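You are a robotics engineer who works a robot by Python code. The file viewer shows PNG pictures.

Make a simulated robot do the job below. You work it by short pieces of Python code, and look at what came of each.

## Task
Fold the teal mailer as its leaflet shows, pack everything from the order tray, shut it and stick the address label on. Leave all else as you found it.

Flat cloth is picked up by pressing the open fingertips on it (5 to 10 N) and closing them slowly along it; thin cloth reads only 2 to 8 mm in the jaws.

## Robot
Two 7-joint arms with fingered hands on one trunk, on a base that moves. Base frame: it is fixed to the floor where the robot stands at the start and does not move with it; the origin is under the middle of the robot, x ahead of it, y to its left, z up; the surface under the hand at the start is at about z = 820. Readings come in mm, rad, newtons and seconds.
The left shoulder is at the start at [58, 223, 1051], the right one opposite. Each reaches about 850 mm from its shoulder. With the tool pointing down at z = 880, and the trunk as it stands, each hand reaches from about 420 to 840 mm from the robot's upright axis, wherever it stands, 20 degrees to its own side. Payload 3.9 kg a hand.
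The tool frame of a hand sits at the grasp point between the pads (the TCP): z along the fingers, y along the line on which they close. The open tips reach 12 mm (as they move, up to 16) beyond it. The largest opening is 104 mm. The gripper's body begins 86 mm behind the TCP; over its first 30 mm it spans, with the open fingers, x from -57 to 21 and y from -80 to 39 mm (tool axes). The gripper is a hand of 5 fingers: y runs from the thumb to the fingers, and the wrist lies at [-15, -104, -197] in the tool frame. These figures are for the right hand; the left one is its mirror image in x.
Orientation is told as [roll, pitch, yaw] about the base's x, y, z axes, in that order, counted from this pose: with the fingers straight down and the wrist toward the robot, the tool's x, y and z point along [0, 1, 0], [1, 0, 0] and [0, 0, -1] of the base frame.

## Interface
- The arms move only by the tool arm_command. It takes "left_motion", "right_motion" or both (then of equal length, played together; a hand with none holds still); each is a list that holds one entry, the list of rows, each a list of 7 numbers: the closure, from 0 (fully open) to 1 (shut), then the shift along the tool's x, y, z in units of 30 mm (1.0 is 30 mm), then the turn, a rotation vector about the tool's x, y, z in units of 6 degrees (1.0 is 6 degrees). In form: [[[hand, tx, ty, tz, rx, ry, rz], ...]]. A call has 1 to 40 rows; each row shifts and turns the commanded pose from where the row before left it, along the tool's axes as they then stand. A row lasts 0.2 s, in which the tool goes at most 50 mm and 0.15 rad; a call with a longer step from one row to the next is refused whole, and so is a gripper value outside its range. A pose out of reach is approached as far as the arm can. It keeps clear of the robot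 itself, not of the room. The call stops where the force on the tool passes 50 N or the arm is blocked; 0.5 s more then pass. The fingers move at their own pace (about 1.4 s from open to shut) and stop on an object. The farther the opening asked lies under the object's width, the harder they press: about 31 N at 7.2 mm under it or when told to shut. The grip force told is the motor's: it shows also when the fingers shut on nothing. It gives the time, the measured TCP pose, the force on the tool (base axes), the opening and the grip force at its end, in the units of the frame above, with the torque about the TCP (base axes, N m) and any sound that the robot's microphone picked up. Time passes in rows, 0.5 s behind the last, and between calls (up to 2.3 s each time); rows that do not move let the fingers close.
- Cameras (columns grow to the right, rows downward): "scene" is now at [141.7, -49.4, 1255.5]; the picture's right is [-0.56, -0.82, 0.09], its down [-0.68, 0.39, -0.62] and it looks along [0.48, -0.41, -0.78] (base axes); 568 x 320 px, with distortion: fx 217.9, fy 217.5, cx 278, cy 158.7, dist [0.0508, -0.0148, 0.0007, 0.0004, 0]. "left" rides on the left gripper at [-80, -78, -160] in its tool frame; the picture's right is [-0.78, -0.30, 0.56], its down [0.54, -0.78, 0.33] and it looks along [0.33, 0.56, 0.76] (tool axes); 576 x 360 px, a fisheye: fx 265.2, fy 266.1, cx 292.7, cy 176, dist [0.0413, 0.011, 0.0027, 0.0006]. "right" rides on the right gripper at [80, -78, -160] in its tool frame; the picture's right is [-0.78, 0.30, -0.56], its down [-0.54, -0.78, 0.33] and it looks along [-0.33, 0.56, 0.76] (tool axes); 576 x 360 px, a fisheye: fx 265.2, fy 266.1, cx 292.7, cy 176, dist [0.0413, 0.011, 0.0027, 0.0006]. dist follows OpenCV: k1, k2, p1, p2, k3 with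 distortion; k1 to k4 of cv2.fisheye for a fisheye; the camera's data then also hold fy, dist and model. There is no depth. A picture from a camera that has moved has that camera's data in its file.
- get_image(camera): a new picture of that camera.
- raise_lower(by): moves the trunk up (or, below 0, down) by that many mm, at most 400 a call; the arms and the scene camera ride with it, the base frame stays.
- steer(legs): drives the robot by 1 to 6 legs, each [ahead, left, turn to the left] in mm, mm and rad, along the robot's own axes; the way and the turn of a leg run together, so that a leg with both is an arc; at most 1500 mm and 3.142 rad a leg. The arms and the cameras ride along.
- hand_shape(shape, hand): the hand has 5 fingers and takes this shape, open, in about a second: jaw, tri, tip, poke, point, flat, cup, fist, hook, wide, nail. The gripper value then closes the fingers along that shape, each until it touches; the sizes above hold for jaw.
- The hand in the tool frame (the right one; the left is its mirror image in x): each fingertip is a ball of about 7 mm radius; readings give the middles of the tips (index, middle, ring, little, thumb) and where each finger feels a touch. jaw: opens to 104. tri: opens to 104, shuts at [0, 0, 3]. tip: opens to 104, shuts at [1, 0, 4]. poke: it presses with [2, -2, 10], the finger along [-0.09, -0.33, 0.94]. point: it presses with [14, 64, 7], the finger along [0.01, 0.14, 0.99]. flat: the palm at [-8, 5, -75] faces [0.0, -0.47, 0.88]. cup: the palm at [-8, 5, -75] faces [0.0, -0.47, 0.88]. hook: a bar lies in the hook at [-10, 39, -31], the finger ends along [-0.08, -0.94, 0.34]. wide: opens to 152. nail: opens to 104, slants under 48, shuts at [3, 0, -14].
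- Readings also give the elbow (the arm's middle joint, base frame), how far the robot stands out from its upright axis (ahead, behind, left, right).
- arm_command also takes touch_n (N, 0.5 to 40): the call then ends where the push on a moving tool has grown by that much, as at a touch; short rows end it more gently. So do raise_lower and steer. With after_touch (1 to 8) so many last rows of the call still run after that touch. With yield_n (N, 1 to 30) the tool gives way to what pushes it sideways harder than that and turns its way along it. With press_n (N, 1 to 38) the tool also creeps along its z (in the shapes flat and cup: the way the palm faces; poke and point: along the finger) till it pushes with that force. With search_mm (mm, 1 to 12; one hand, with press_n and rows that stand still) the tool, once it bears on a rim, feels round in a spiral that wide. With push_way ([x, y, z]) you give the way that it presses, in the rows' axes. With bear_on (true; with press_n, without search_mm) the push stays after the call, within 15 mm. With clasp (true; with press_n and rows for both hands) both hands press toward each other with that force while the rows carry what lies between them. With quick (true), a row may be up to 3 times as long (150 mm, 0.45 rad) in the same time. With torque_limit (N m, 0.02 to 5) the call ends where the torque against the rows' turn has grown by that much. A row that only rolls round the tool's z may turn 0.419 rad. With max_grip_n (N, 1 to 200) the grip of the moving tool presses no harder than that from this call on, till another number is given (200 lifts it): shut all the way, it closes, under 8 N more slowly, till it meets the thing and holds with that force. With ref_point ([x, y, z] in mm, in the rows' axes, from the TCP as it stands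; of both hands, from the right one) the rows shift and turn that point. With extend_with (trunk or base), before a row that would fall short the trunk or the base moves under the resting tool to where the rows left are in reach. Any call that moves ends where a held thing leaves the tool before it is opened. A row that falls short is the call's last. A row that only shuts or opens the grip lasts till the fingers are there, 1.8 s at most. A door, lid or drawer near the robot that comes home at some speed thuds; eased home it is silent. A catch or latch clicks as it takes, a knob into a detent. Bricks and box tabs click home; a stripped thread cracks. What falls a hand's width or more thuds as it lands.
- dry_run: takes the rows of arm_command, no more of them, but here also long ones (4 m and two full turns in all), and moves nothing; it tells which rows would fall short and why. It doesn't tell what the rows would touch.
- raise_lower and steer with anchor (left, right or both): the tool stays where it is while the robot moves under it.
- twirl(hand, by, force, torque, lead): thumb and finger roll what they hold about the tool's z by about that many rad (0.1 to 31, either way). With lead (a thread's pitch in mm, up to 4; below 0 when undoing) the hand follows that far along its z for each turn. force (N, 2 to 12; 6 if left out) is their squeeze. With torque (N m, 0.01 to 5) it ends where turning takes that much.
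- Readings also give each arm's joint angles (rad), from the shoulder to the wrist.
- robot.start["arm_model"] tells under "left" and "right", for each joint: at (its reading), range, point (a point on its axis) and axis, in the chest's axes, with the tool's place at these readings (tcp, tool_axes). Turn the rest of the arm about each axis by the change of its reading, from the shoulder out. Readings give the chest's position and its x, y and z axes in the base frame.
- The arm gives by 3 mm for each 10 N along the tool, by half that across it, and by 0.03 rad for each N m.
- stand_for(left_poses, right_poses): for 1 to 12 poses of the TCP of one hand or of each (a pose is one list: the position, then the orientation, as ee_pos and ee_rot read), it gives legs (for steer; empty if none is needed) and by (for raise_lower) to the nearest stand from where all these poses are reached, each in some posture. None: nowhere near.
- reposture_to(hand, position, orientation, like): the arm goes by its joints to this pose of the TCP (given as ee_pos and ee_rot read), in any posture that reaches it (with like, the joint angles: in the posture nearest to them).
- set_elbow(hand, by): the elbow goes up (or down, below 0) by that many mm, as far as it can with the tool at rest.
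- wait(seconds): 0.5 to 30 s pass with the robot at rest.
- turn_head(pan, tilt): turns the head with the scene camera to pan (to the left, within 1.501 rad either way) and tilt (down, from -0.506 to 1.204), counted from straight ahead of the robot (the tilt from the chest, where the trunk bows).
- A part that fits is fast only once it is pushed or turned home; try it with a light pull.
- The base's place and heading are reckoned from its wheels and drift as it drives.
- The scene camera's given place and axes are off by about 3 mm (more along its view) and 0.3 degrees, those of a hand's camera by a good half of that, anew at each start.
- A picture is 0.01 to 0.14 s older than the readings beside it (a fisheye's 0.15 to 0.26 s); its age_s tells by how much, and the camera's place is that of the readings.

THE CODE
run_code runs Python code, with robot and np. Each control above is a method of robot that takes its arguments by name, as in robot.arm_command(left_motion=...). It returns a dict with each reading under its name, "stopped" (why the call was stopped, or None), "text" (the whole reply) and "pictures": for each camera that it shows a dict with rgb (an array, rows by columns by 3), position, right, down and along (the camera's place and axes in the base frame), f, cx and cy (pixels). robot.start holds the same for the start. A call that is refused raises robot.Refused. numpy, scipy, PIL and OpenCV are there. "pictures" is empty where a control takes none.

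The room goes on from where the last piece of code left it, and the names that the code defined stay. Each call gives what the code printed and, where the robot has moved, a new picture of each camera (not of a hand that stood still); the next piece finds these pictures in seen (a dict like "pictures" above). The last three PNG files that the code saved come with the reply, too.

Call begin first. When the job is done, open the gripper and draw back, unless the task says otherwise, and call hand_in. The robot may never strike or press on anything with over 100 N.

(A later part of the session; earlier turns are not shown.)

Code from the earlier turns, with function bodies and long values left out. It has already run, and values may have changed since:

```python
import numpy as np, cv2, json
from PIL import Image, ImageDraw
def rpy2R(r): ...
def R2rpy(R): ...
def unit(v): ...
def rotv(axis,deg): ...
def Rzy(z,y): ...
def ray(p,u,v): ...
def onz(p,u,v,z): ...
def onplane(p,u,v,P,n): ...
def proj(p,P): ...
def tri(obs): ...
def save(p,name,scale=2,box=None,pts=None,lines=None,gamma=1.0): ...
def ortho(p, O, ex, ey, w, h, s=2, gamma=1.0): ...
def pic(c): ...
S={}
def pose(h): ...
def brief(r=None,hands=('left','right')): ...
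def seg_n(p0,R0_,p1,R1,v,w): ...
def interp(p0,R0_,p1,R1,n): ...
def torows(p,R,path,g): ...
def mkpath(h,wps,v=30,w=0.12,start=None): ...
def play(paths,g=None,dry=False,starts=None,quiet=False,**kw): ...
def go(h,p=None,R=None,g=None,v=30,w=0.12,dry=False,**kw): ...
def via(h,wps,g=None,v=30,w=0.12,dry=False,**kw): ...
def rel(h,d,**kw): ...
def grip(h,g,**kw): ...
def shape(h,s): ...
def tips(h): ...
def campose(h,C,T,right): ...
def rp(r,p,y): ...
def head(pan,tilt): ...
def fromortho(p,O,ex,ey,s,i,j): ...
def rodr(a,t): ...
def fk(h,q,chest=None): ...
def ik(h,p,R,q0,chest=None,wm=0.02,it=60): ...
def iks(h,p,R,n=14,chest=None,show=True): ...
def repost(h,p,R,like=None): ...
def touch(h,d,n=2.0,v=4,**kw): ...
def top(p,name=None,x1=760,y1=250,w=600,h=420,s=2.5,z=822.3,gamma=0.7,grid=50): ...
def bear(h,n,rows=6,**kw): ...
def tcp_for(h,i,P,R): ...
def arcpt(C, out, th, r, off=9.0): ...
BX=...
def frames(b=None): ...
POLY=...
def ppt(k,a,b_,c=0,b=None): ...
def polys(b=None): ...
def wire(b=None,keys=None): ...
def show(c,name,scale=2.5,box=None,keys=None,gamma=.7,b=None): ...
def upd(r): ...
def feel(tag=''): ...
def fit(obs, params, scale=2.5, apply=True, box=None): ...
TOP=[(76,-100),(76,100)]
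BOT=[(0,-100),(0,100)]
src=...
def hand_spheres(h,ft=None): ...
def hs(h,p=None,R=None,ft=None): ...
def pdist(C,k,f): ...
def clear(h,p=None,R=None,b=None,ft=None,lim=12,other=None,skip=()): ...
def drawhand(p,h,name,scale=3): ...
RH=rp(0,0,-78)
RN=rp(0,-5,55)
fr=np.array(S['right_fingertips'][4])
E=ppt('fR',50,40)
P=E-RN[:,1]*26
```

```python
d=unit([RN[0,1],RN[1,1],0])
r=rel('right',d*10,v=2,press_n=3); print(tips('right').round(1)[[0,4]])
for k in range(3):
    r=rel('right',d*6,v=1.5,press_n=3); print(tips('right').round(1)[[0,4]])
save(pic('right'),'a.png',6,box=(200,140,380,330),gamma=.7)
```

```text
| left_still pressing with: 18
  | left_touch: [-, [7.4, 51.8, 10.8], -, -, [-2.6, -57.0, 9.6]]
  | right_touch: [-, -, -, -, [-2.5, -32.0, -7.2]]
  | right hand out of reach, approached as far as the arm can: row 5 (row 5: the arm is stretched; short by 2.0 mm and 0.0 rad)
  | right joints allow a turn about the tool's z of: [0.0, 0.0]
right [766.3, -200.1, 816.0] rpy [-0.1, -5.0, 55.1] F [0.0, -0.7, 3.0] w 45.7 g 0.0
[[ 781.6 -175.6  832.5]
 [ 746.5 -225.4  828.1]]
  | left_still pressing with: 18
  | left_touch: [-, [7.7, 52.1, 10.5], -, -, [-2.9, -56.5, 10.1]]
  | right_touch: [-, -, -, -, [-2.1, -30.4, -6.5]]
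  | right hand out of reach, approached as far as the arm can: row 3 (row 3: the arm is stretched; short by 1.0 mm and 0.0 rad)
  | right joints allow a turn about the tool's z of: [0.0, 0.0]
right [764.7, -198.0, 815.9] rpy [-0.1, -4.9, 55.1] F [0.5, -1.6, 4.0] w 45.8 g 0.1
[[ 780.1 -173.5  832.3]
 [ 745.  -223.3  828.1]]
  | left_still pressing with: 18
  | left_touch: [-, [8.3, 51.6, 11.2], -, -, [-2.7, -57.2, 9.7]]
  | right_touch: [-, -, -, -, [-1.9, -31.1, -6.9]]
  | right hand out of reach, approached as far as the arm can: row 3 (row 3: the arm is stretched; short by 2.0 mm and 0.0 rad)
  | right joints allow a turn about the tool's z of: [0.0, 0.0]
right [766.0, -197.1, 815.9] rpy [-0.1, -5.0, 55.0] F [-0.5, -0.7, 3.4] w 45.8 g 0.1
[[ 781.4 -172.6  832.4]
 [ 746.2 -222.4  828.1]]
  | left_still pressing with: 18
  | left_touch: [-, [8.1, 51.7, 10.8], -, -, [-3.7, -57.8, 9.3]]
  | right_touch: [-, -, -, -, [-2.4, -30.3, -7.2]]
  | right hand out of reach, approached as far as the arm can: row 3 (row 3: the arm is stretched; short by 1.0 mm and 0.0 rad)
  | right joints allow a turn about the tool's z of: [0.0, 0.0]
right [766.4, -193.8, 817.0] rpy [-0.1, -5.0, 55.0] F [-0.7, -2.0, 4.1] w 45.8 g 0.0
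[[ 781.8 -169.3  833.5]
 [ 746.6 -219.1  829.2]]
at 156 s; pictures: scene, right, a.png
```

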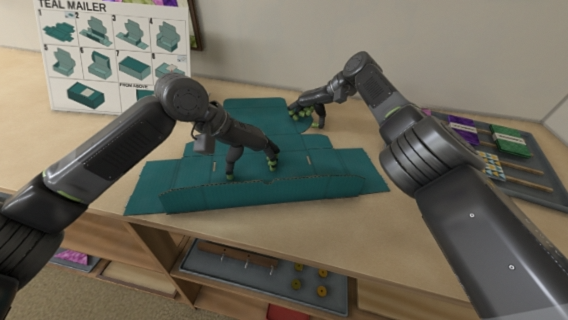

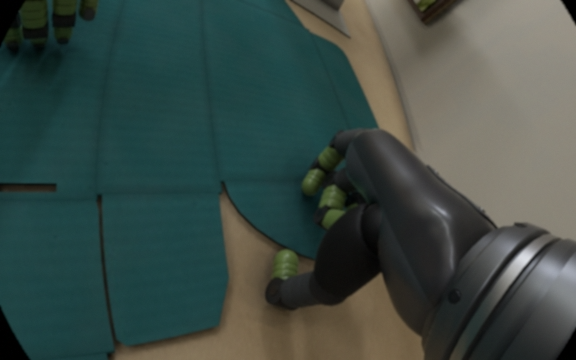

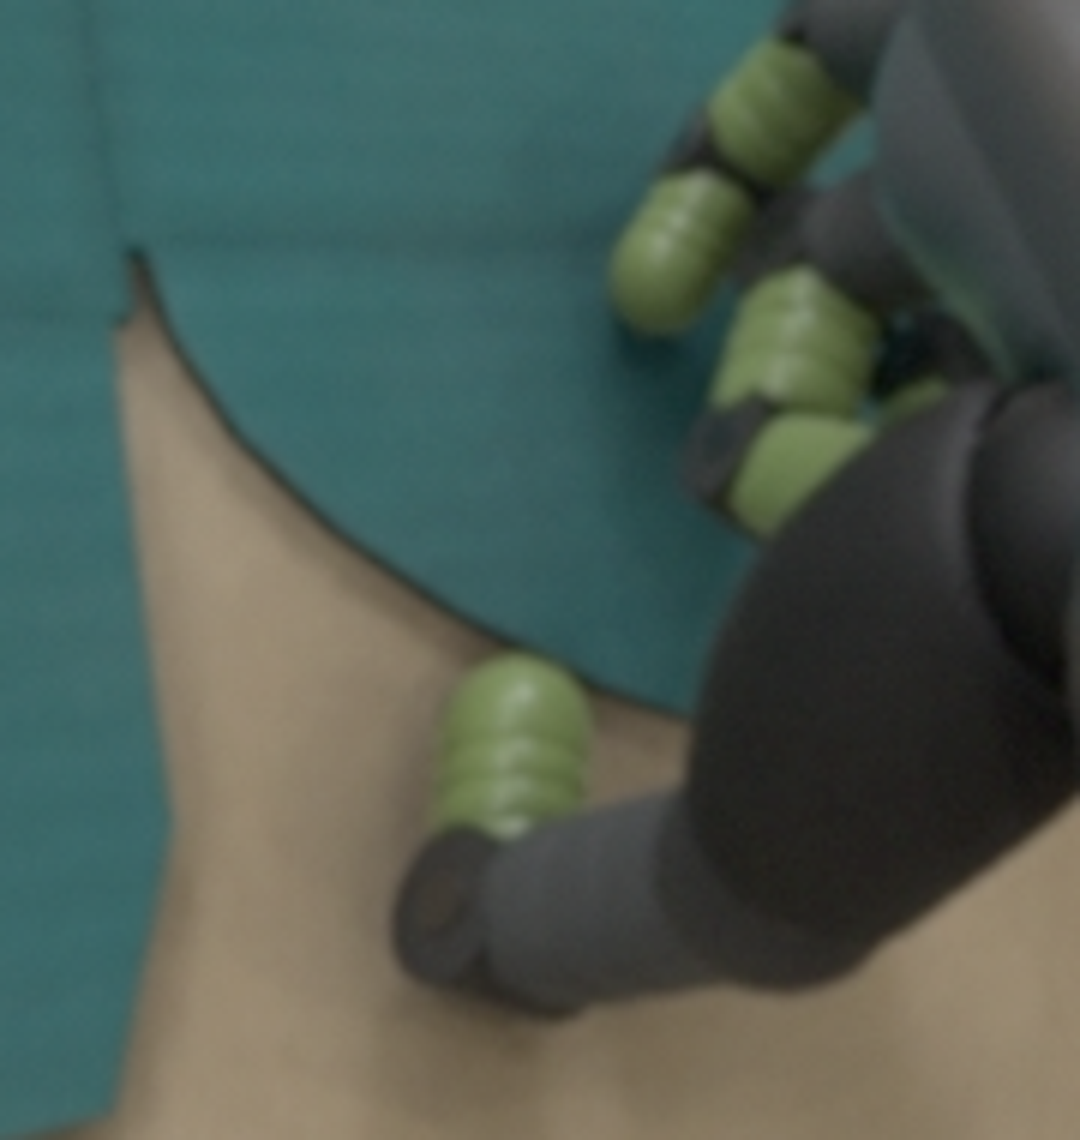

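```python
play({'right':mkpath('right',[(pose('right')[0]+[-12,-15,25],None)],v=8),'left':mkpath('left',[(pose('left')[0]+[0,0,15],None)],v=5)},quiet=True)
r=upd(robot.steer(legs=[[50,-25,0]],anchor='both')); brief(r); print(S['robot x, y, heading'],S['chest position'])
pr=show('right','a.png'); pl=show('left','b.png')
```

```text
left [565.3, -15.7, 837.9] rpy [0.3, 0.1, -77.9] F [-0.3, -0.8, -0.1] w 87.5 g 0.0
right [752.7, -208.4, 838.7] rpy [-0.1, -5.1, 55.0] F [0.1, 0.7, -1.0] w 45.8 g 0.0
[48.8, -27.6, -0.005] [95.5, -25.6, 1002.9]
at 159 s; pictures: scene, right, left, a.png, b.png
```

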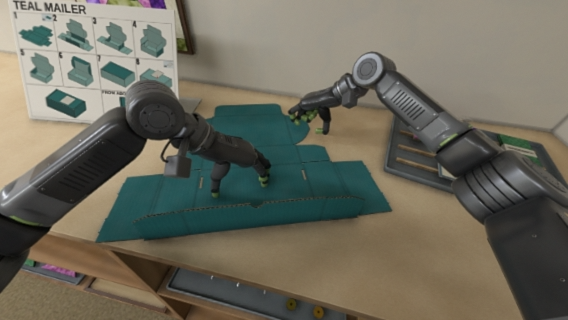

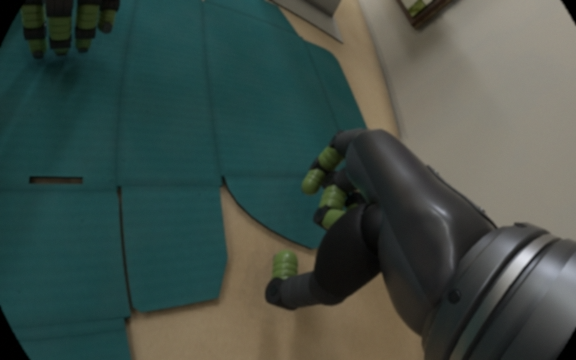

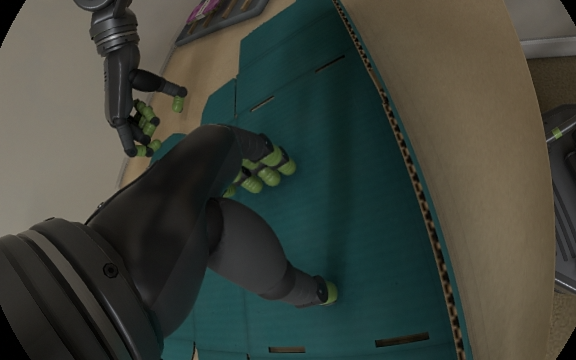

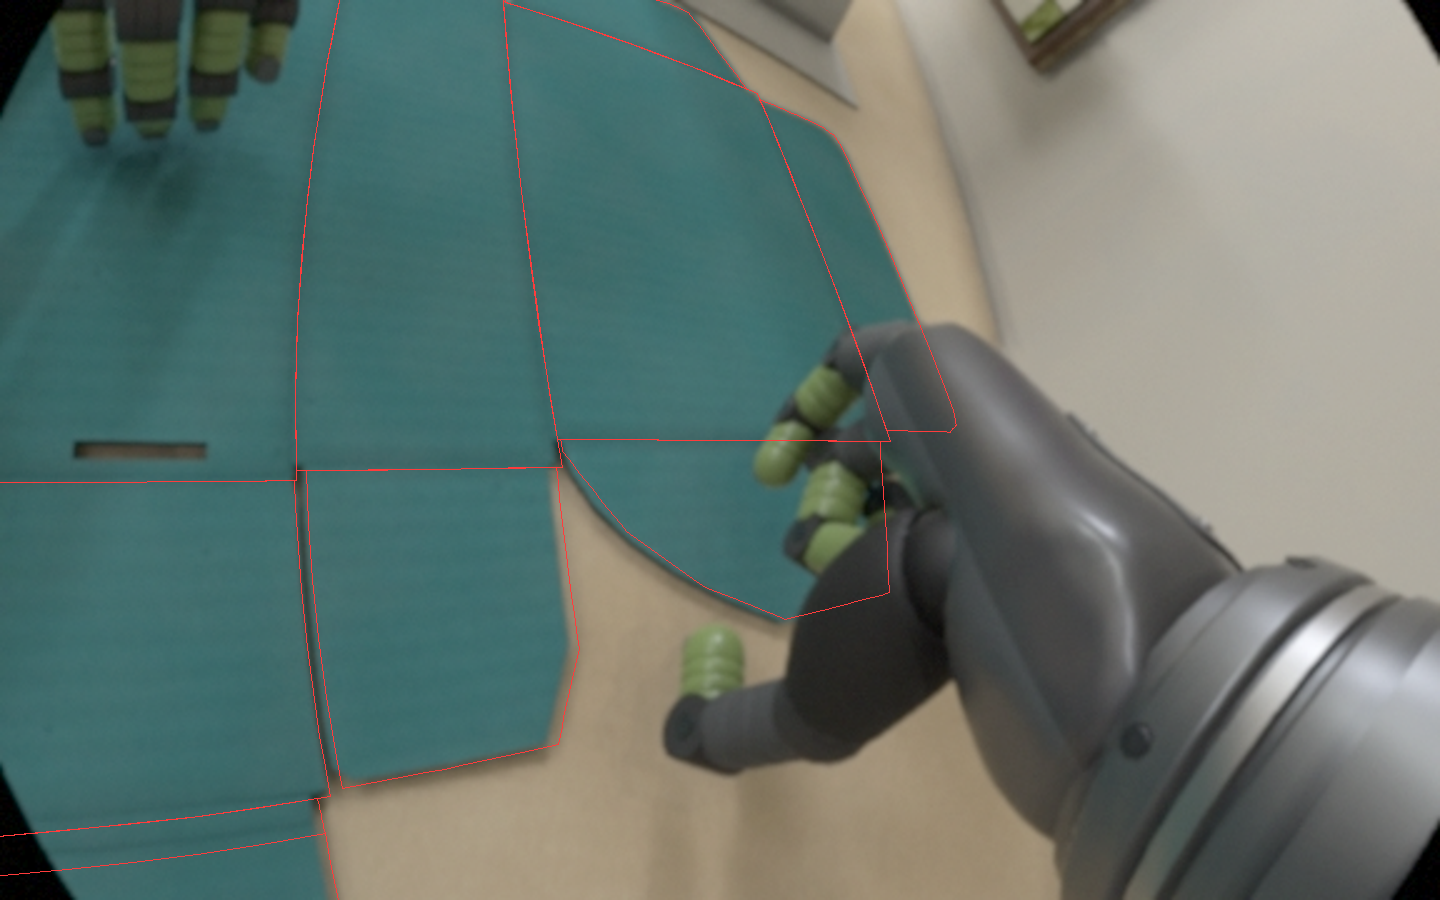

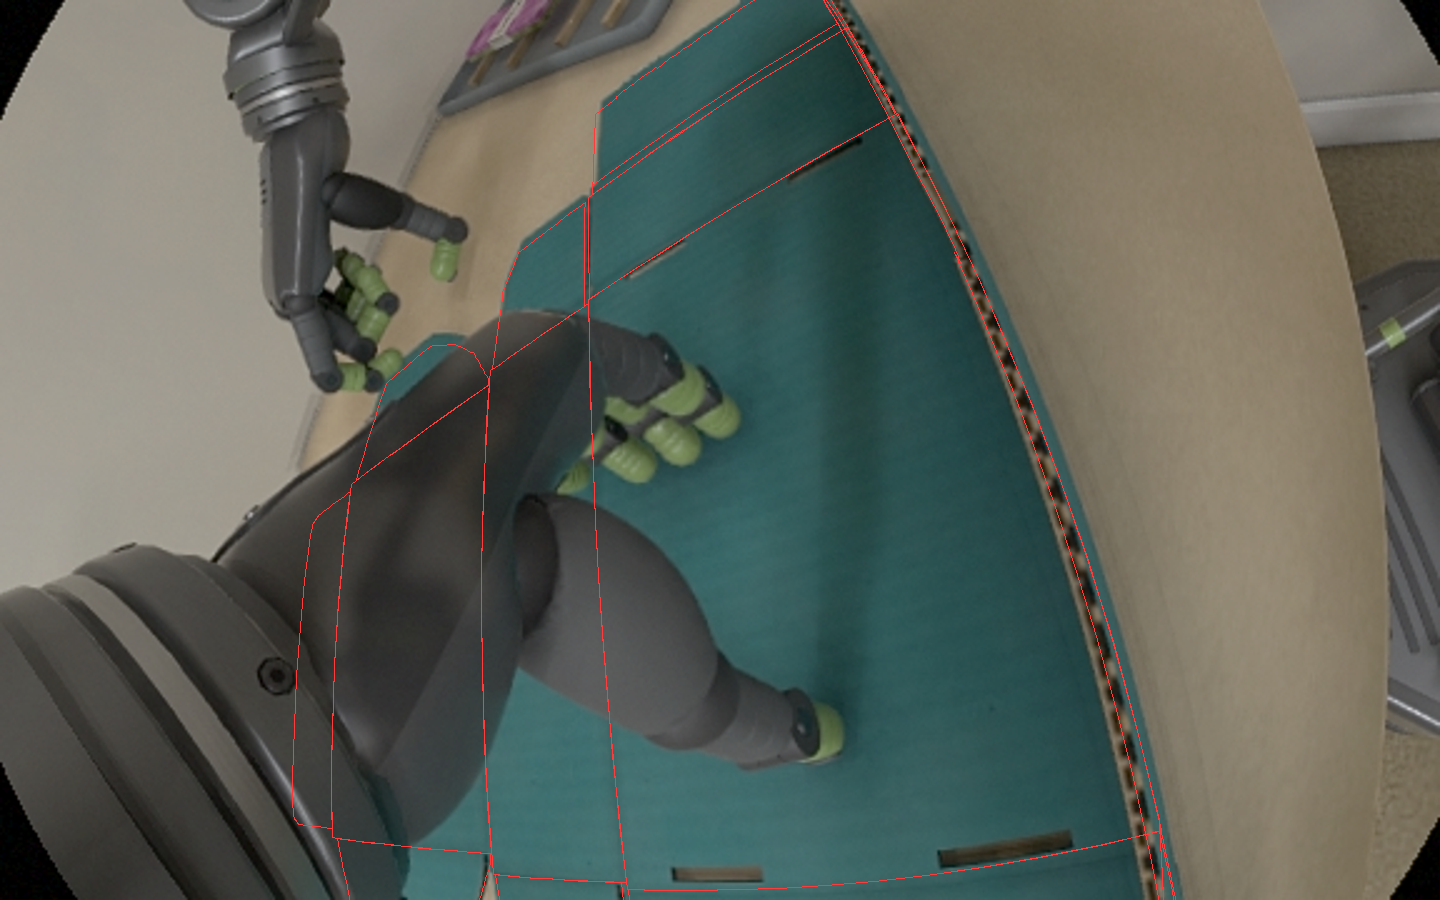

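```python
touch('left',[0,0,-12],n=3,v=2,quiet=True); bear('left',18)
P=np.array([745,-227,835.]); go('right',P-RN@fr,RN,quiet=True)
touch('right',[0,0,-10],n=2.0,v=2,quiet=True); print(tips('right').round(1)[[0,4]])
for k in range(4):
    r=rel('right',d*6,v=1.5,press_n=3,quiet=True); print(tips('right').round(1)[[0,4]].tolist(),S['right_contact_force'],S['right_touch'],S['left_contact_force'])
    if np.hypot(*S['right_contact_force'][:2])>7: break
save(pic('right'),'a.png',6,box=(200,140,380,330),gamma=.7)
save(pic('left'),'b.png',6,box=(100,60,240,190),gamma=.7)
```

```text
| left_mean force: [0.44, 0.51, 14.45]
  | left_still pressing with: 18
  | left_touch: [-, [8.2, 50.6, 11.5], -, -, [-1.5, -56.8, 10.1]]
  | right_mean force: [0.26, 0.07, -0.05]
  | left joints allow a turn about the tool's z of: [2.618, -3.491]
left [566.8, -16.7, 834.1] rpy [0.8, -0.9, -77.8] F [0.3, 1.2, 19.2] w 89.1 g 0.0
[[ 781.1 -179.2  833.2]
 [ 745.9 -228.9  828.8]]
[[785.1, -174.8, 831.9], [749.8, -224.5, 827.7]] [-0.4, -1.8, 3.2] [None, None, None, None, [-3.4, -30.8, -6.9]] [-0.5, 1.6, 19.1]
[[787.8, -167.6, 832.6], [752.6, -217.4, 828.3]] [-0.7, -0.6, 1.3] [None, None, None, None, [-2.0, -32.0, -7.8]] [-1.8, 3.3, 18.1]
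[[790.1, -166.5, 832.3], [755.4, -218.1, 827.0]] [-1.9, -3.6, 3.2] [None, None, None, None, [-0.9, -27.1, -6.5]] [-0.9, 3.4, 17.8]
[[794.0, -161.1, 832.2], [760.7, -210.2, 828.2]] [-2.3, -3.8, -0.8] [None, None, None, None, [-1.6, -25.9, -7.2]] [1.2, 0.7, 17.5]
at 171 s; pictures: scene, right, left, a.png, b.png
```

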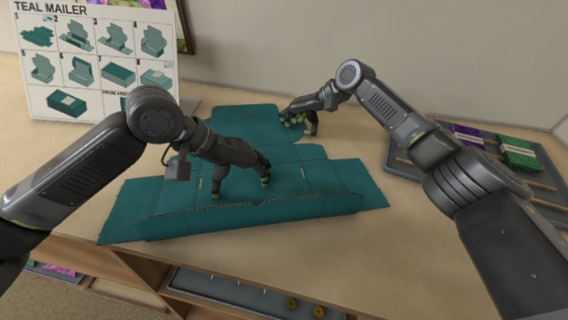

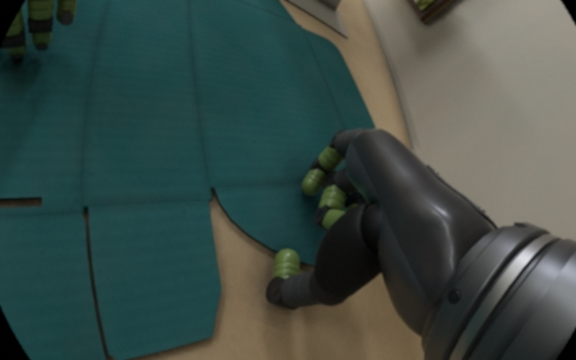

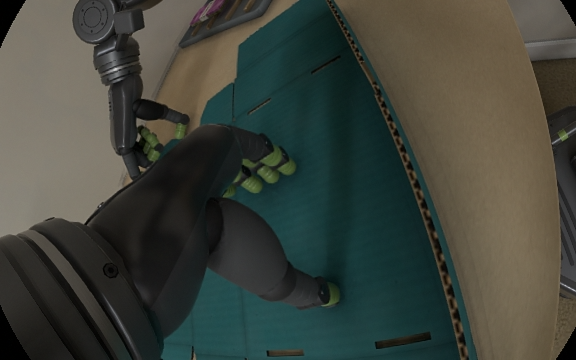

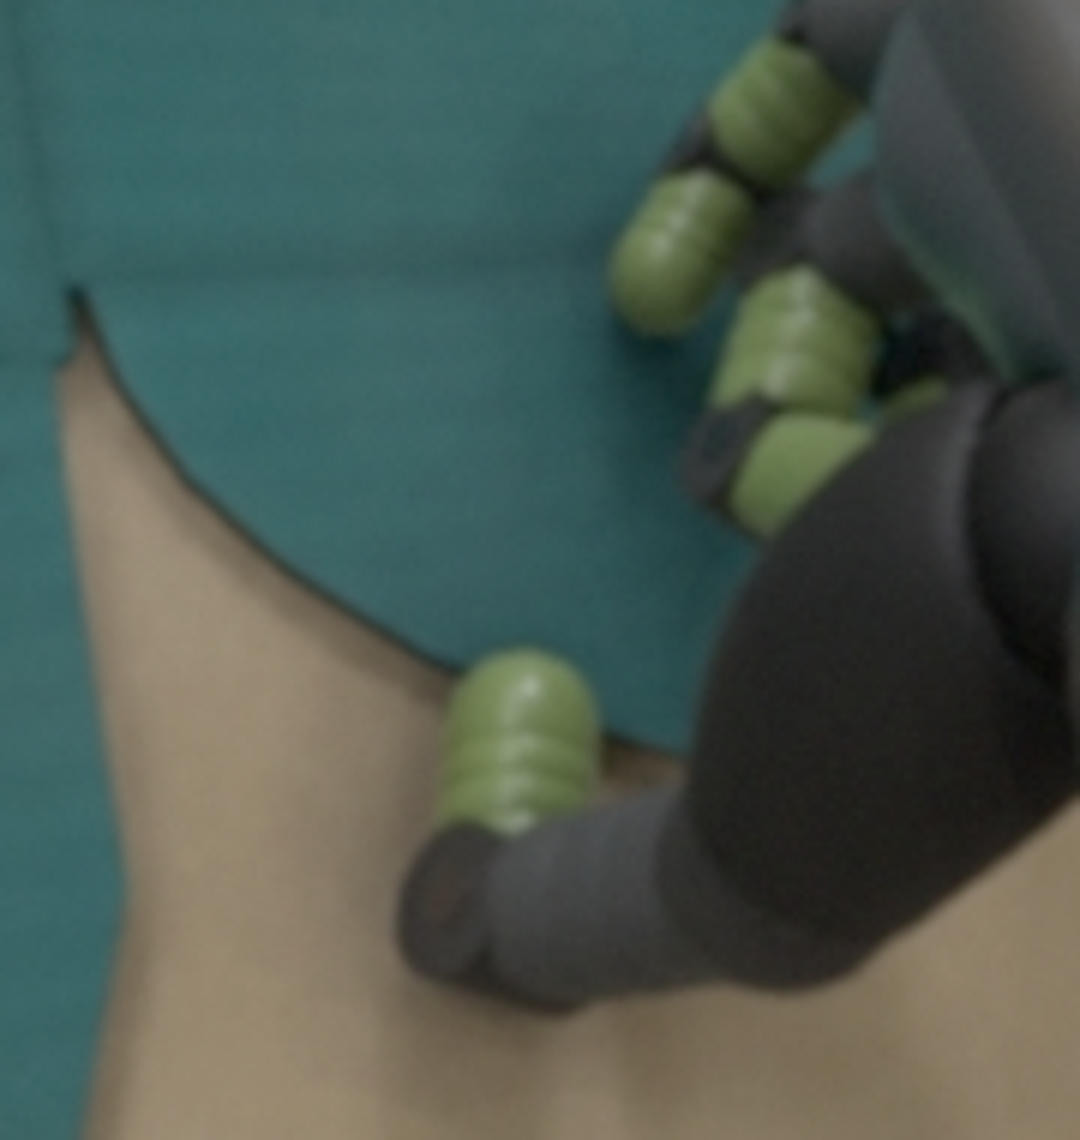

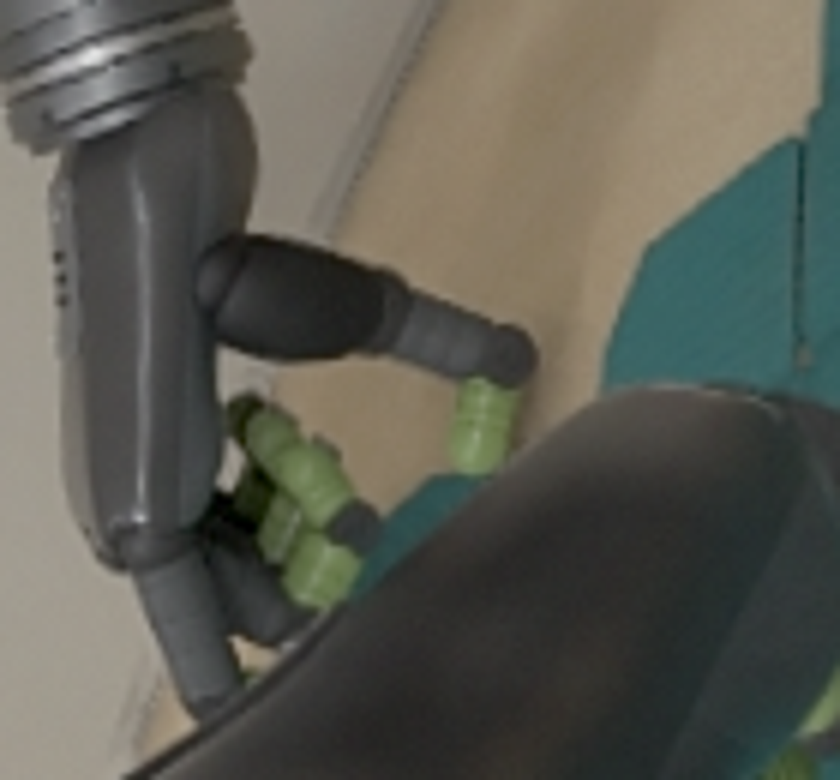

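```python
r=rel('right',d*1.5+[0,0,5],v=1); feel()
r=rel('right',d*1.5+[0,0,6],v=1); feel(); print(tips('right').round(1)[[0,4]].tolist())
save(pic('right'),'a.png',6,box=(200,140,380,330),gamma=.7)
save(pic('left'),'b.png',6,box=(100,60,240,190),gamma=.7)
```

```text
| left_still pressing with: 18
  | left_touch: [-, [8.8, 54.1, 12.1], -, -, [-2.7, -58.0, 9.2]]
  | right_touch: [-, -, -, -, [-2.4, -25.9, -6.0]]
  | right joints allow a turn about the tool's z of: [2.269, -0.349]
right [780.2, -183.1, 820.9] rpy [-0.1, -5.0, 54.9] F [-2.0, -2.7, -0.4] w 46.0 g 0.2
 L [1.61, -1.35, 17.53] [1, 4] R [-1.91, -2.79, -0.61] [4]
  | left_still pressing with: 18
  | left_touch: [-, [8.2, 49.9, 10.9], -, -, [-3.0, -57.1, 10.1]]
  | right_touch: [-, -, -, -, [-2.0, -26.2, -5.6]]
  | right joints allow a turn about the tool's z of: [2.269, -0.349]
right [780.2, -181.8, 824.1] rpy [-0.1, -5.1, 54.9] F [-2.8, -2.2, -0.7] w 45.8 g 0.1
 L [1.24, -0.35, 18.64] [1, 4] R [-3.04, -2.69, -1.06] [4]
[[795.7, -157.3, 840.6], [760.9, -207.0, 836.7]]
at 175 s; pictures: scene, right, left, a.png, b.png
```

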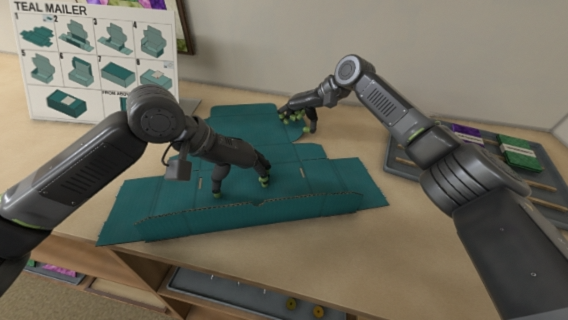

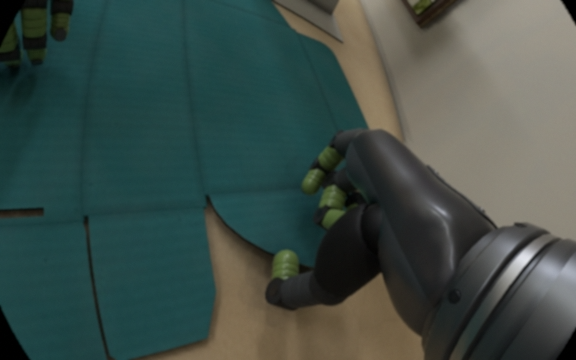

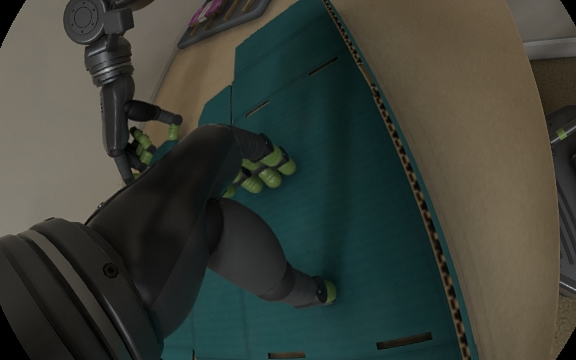

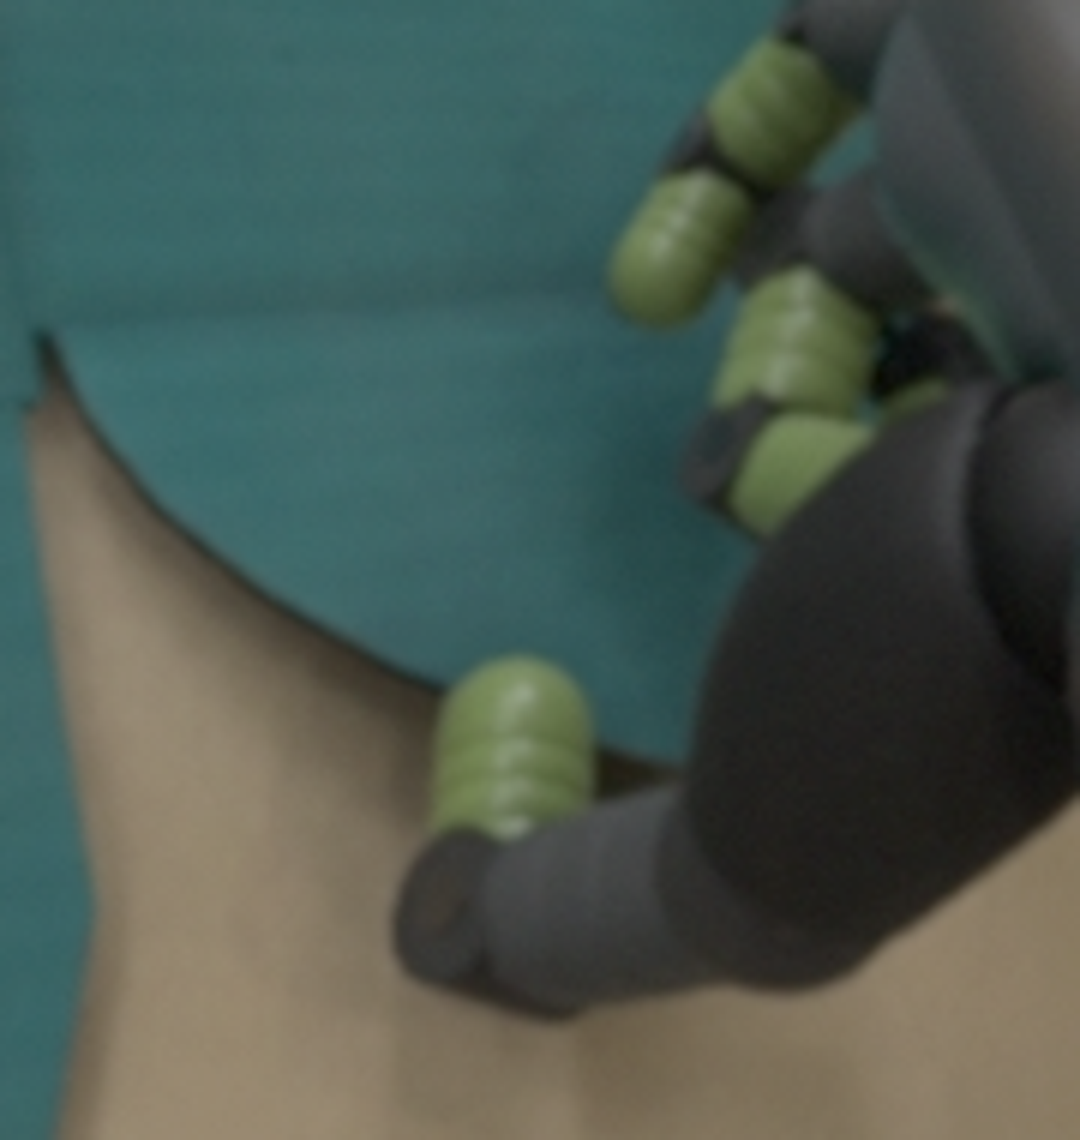

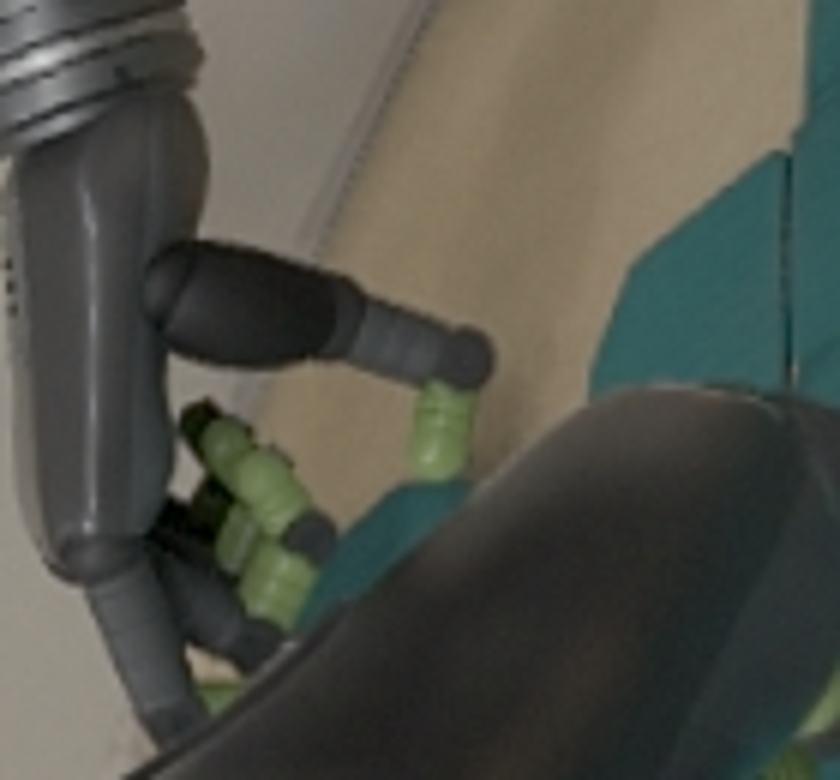

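```python
def rot_about(p,R,C,axis,deg):
    Q=rotv(axis,deg); return np.array(C)+Q@(np.array(p)-C),Q@R
Cb=np.array([640.,-48,821.5]); tot=0
for k in range(4):
    p,R=pose('right'); q,Q=rot_about(p,R,Cb,[0,-1,0],4); q=q+[0,1.0,0]; tot+=4
    go('right',q,Q,v=2,quiet=True); feel(str(tot)); print('   ',tips('right').round(1)[4].tolist(),S['right_touch'])
    if not S['right_touch']: break
save(pic('right'),'a.png',6,box=(200,140,380,330),gamma=.7)
save(pic('scene'),'b.png',6,box=(190,70,380,200),gamma=.7)
```

```text
4 L [0.59, 0.6, 19.82] [1, 4] R [0.12, -0.33, -0.01] []
    [761.6, -205.3, 847.3] None
at 177 s; pictures: scene, right, a.png, b.png
```

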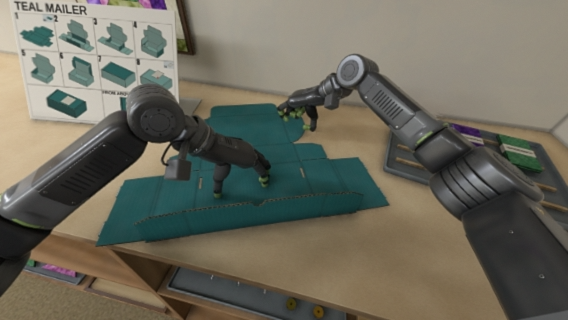

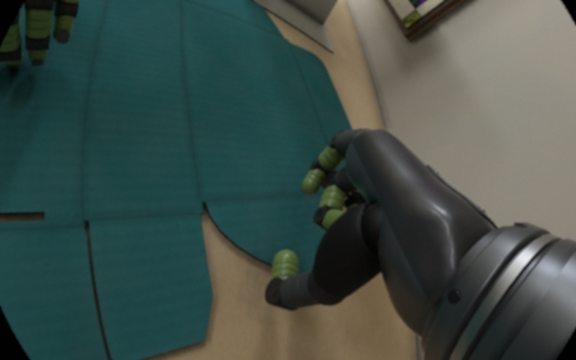

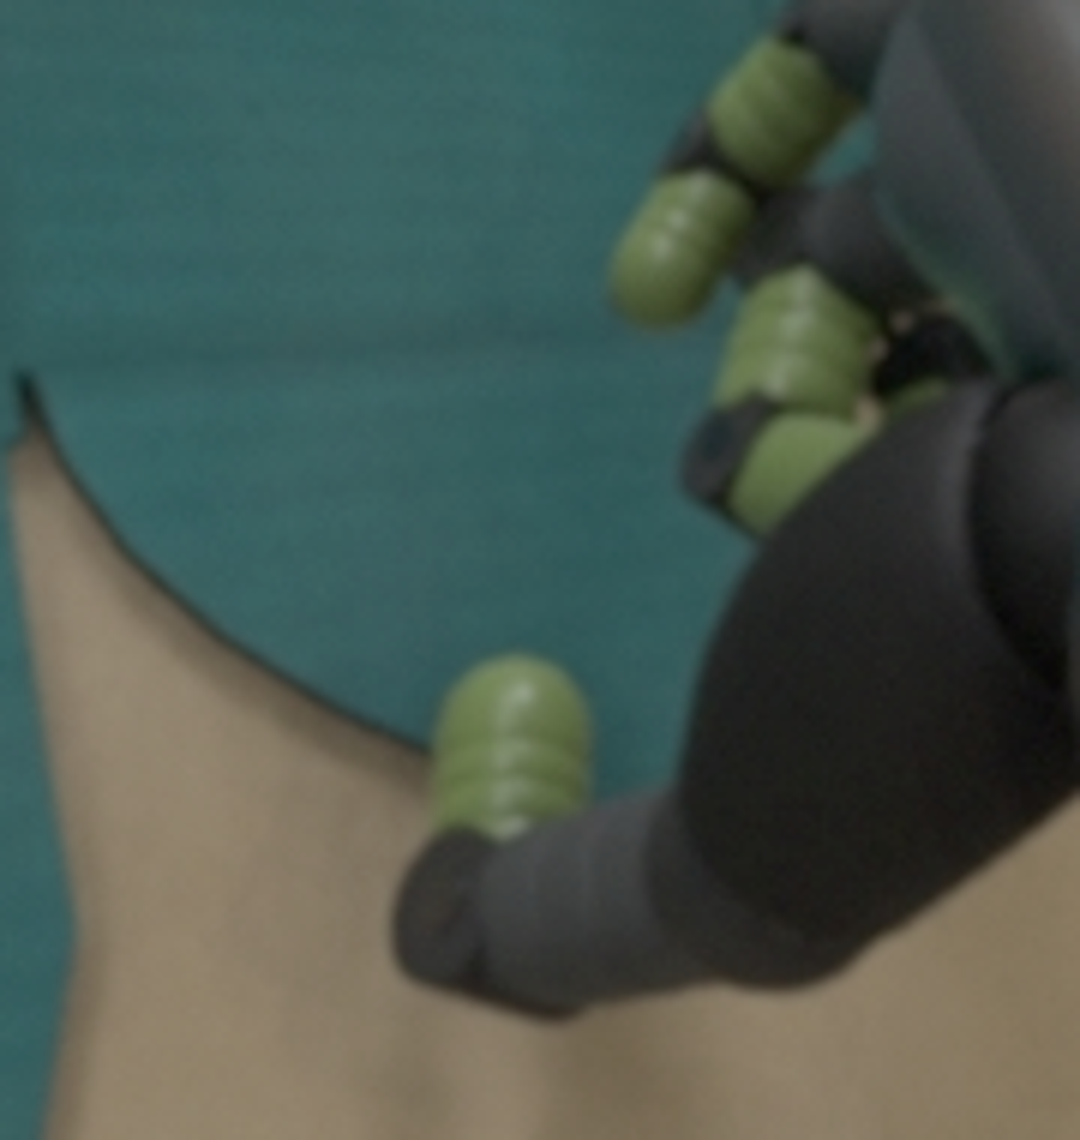

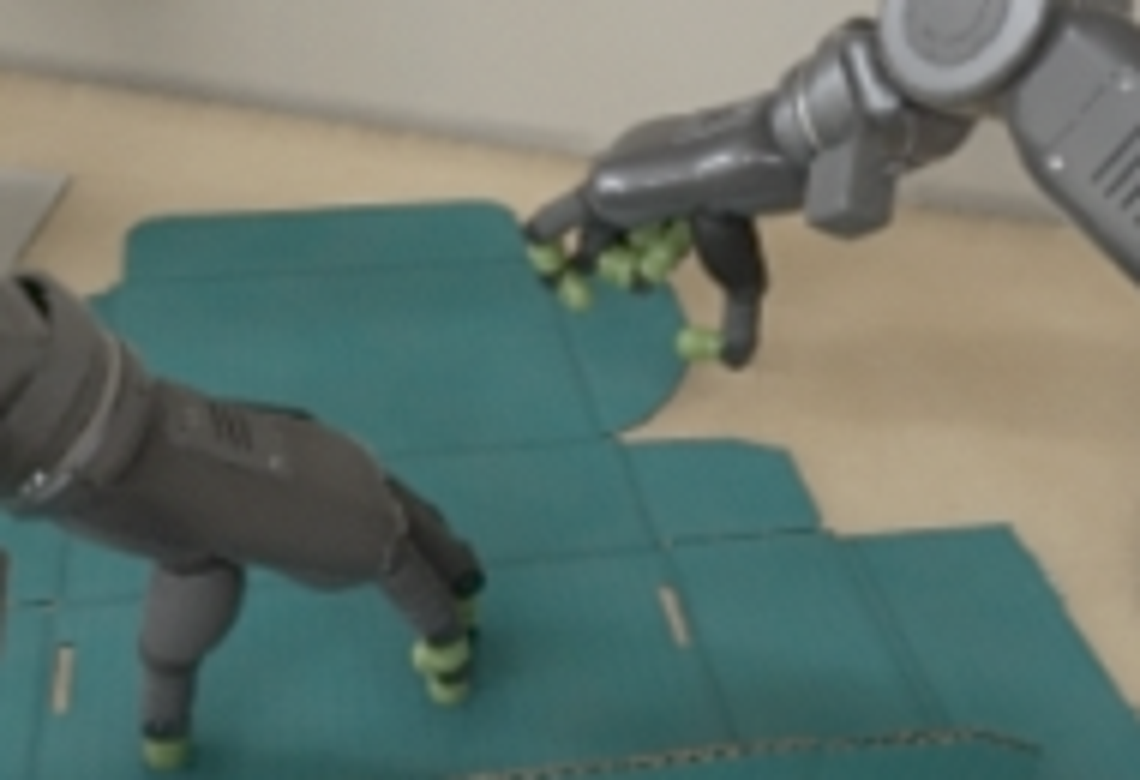

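```python
def settle(h,p,R,g=None,n=2,tol=1.2,**kw):
    r=None
    for k in range(n):
        q,Q=pose(h)
        if k and np.linalg.norm(q-p)<tol: break
        r=go(h,p,R,g=g,quiet=True,**kw)
        if r['stopped']: print('STOPPED',r['stopped']); break
    return r
go('right',[740,-255,880],RN,v=10,quiet=True)
rel('left',[0,0,25],v=6,quiet=True)
R_=rp(0,0,0)
via('left',[([560,-20,925],None),([476,-90,935],R_)],g=0.5)
print(S['left_joint angles'],S['left_elbow'])
pr=show('right','a.png'); pl=show('left','b.png')
```

```text
| left joints allow a turn about the tool's z of: [3.665, -1.571]
left [477.5, -88.4, 935.2] rpy [0.0, -0.1, 0.2] F [-1.2, 0.5, -0.6] w 51.4 g 0.0
[2.108, 0.119, -1.351, 1.948, 1.288, -1.857, 1.751] [443.3, 214.2, 1091.3]
at 185 s; pictures: scene, right, left, a.png, b.png
```

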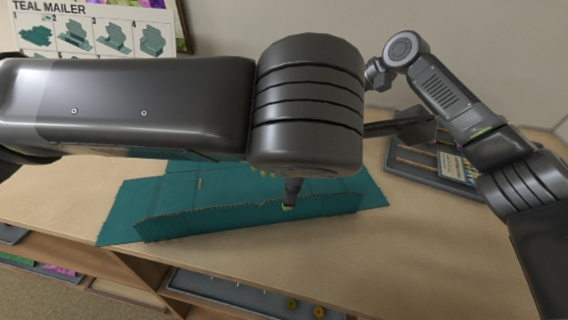

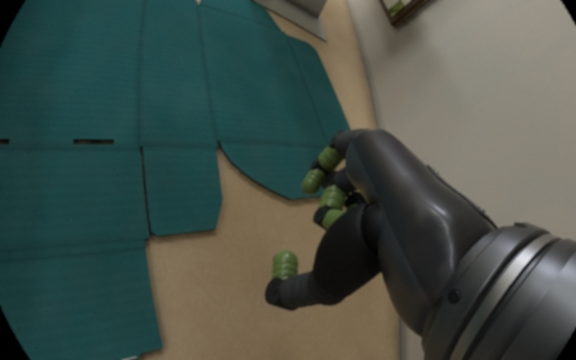

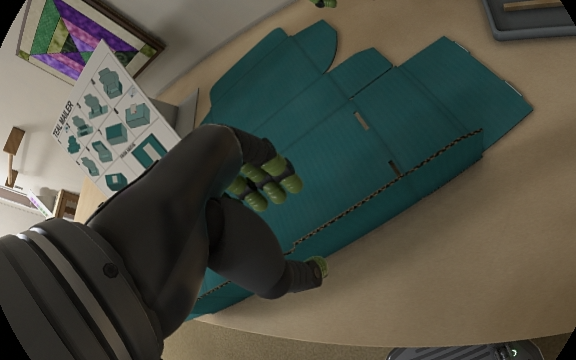

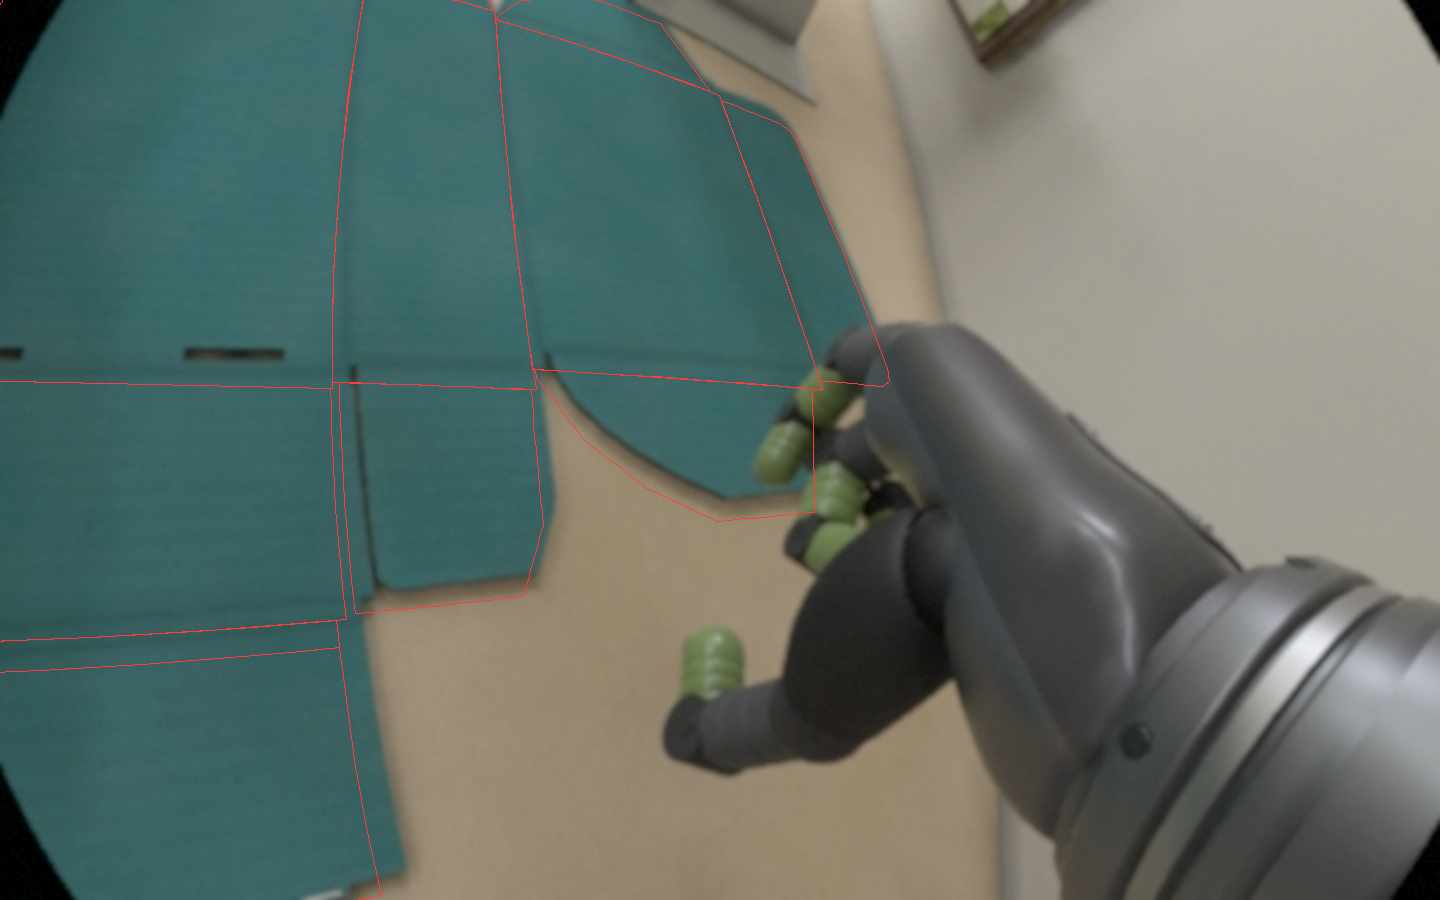

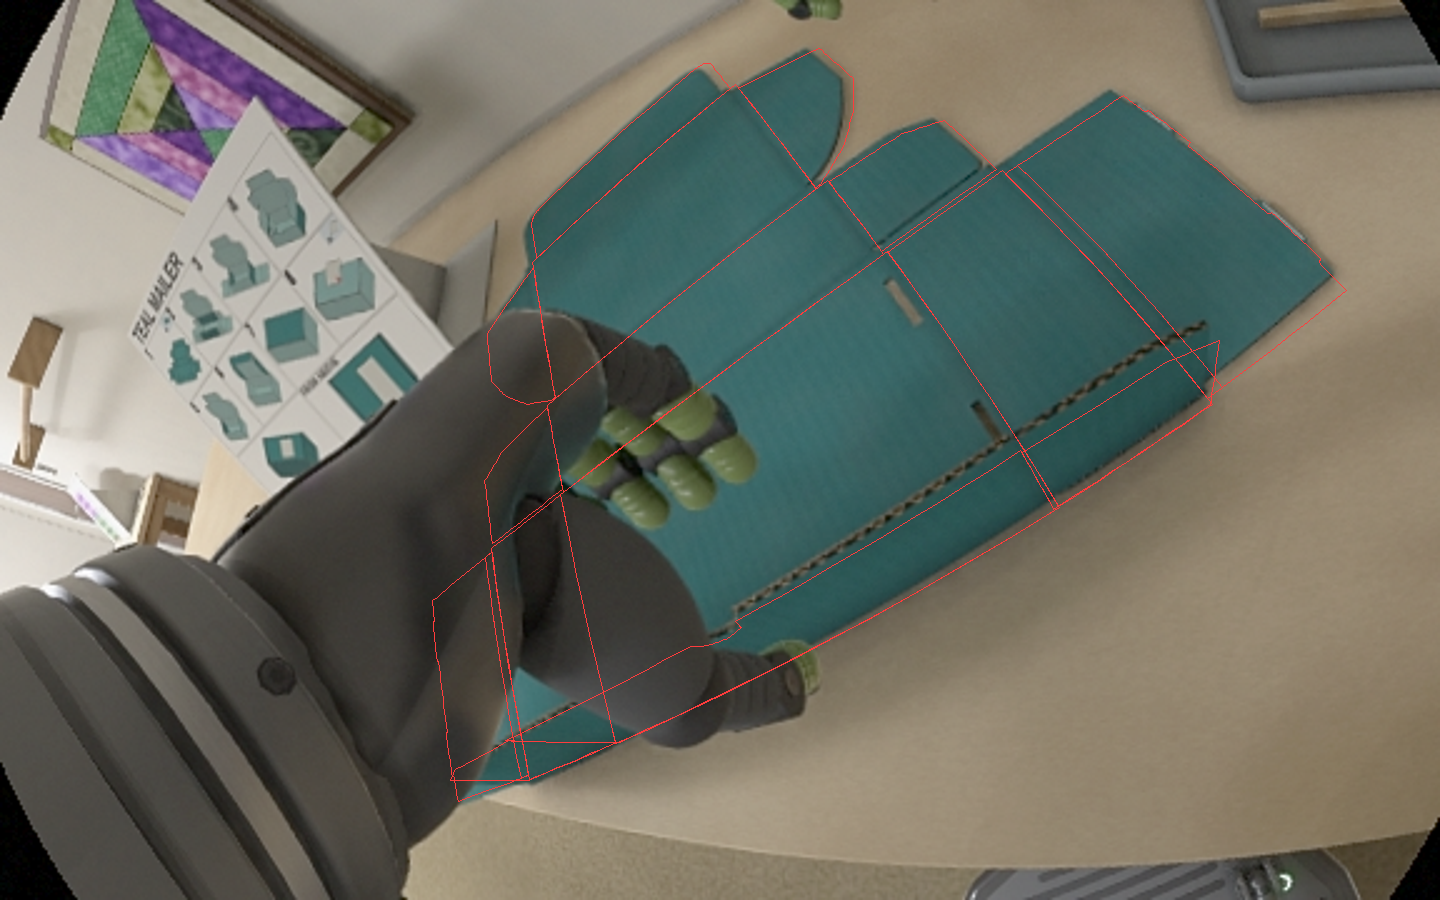

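```python
fit([(pl,'iR',(72,77),[(1110,91)]),(pl,'iR',(72,-77),[(1333,272)]),(pl,'F',TOP,[(800,577),(1000,453),(560,712)]),(pl,'F',BOT,[(900,598),(1050,507)]),
     (pr,'iR',(72,77),[(407,870)]),(pr,'lid',(0,-114.5),[(547,352)]),(pr,'fR',(66,70),[(728,499)])],['x','y','yaw','F'])
Pw=ppt('F',58,-42); print(Pw)
Rw=rp(0,0,BX['yaw'])
go('left',Pw+[0,0,45],Rw,quiet=True); settle('left',Pw,Rw,v=10)
r=grip('left',1.0,max_grip_n=12); feel()
```

```text
{'x': 559.6, 'y': -45.7, 'yaw': 2.1, 'F': 89.8} res px [-1.6, 0.4, -0.8, 1.4, 0.4, -1.6, 1.7, -1.0, -2.2, 0.4, 1.0, -2.3, 1.0, -1.7, 0.7]
[478.56337448 -90.66324545 879.49977262]
  | left_mean force: [0.1, 0.02, 0.09]
  | left_touch: [[-5.9, -1.8, 4.7], [11.3, -1.2, 3.1], [27.9, -1.7, 0.9], -, [0.4, -4.4, 2.7]]
  | right_mean force: [0.09, 0.05, -0.02]
  | left joints allow a turn about the tool's z of: [4.363, -1.571]
left [478.3, -89.9, 879.2] rpy [0.1, 0.2, 1.9] F [-0.6, -0.4, -0.9] w 0.0 g 11.9
 L [0.28, -0.01, 0.35] [0, 1, 2, 4] R [-0.28, 0.1, 0.08] []
at 191 s; pictures: scene, left
```

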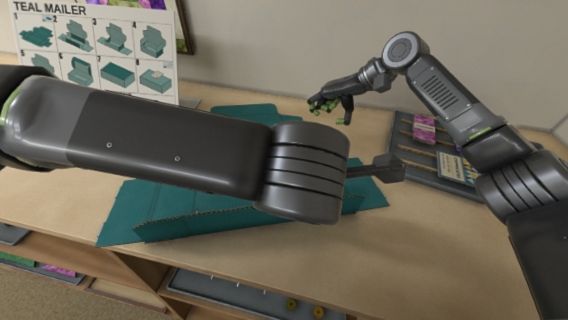

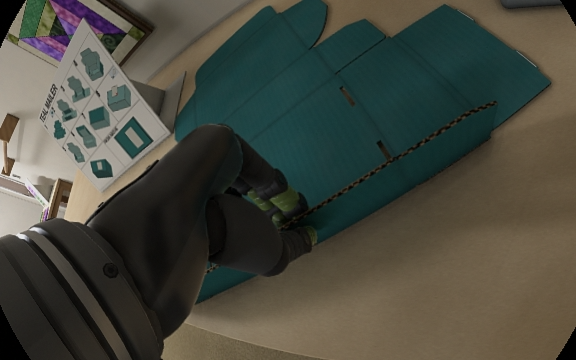

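```python
p0,R0w=pose('left')
go('right',[745,-275,900],RN,v=10,quiet=True)
p1=p0+[-2,-10,3]; R1=rp(0,0,0)
Cf=np.array([945.,-48,820.5])
wps=[(p1,R1)]+[rot_about(p1,R1,Cf,[0,1,0],a) for a in (4,8,12)]
print([w[0].round() for w in wps])
via('left',wps,v=8,w=0.02); feel()
pLdown=p1-[0,0,3]
save(pic('right'),'a.png',2.5,gamma=.7); save(pic('left'),'b.png',2.5,gamma=.7)
```

```text
[array([ 476., -100.,  882.]), array([ 482., -100.,  915.]), array([ 489., -100.,  947.]), array([ 499., -100.,  978.])]
  | left_touch: [[-5.9, -0.8, 4.4], [10.9, -1.7, 3.2], [27.2, -2.7, 0.4], -, [-0.9, -4.1, 2.0]]
  | left joints allow a turn about the tool's z of: [2.618, -1.047]
left [500.1, -101.5, 979.7] rpy [-0.3, 12.0, 0.0] F [0.3, 0.7, -0.1] w 0.0 g 12.0
 L [0.33, -0.32, -0.67] [0, 1, 2, 4] R [-0.37, 0.32, -0.03] []
at 198 s; pictures: scene, right, left, a.png, b.png
```

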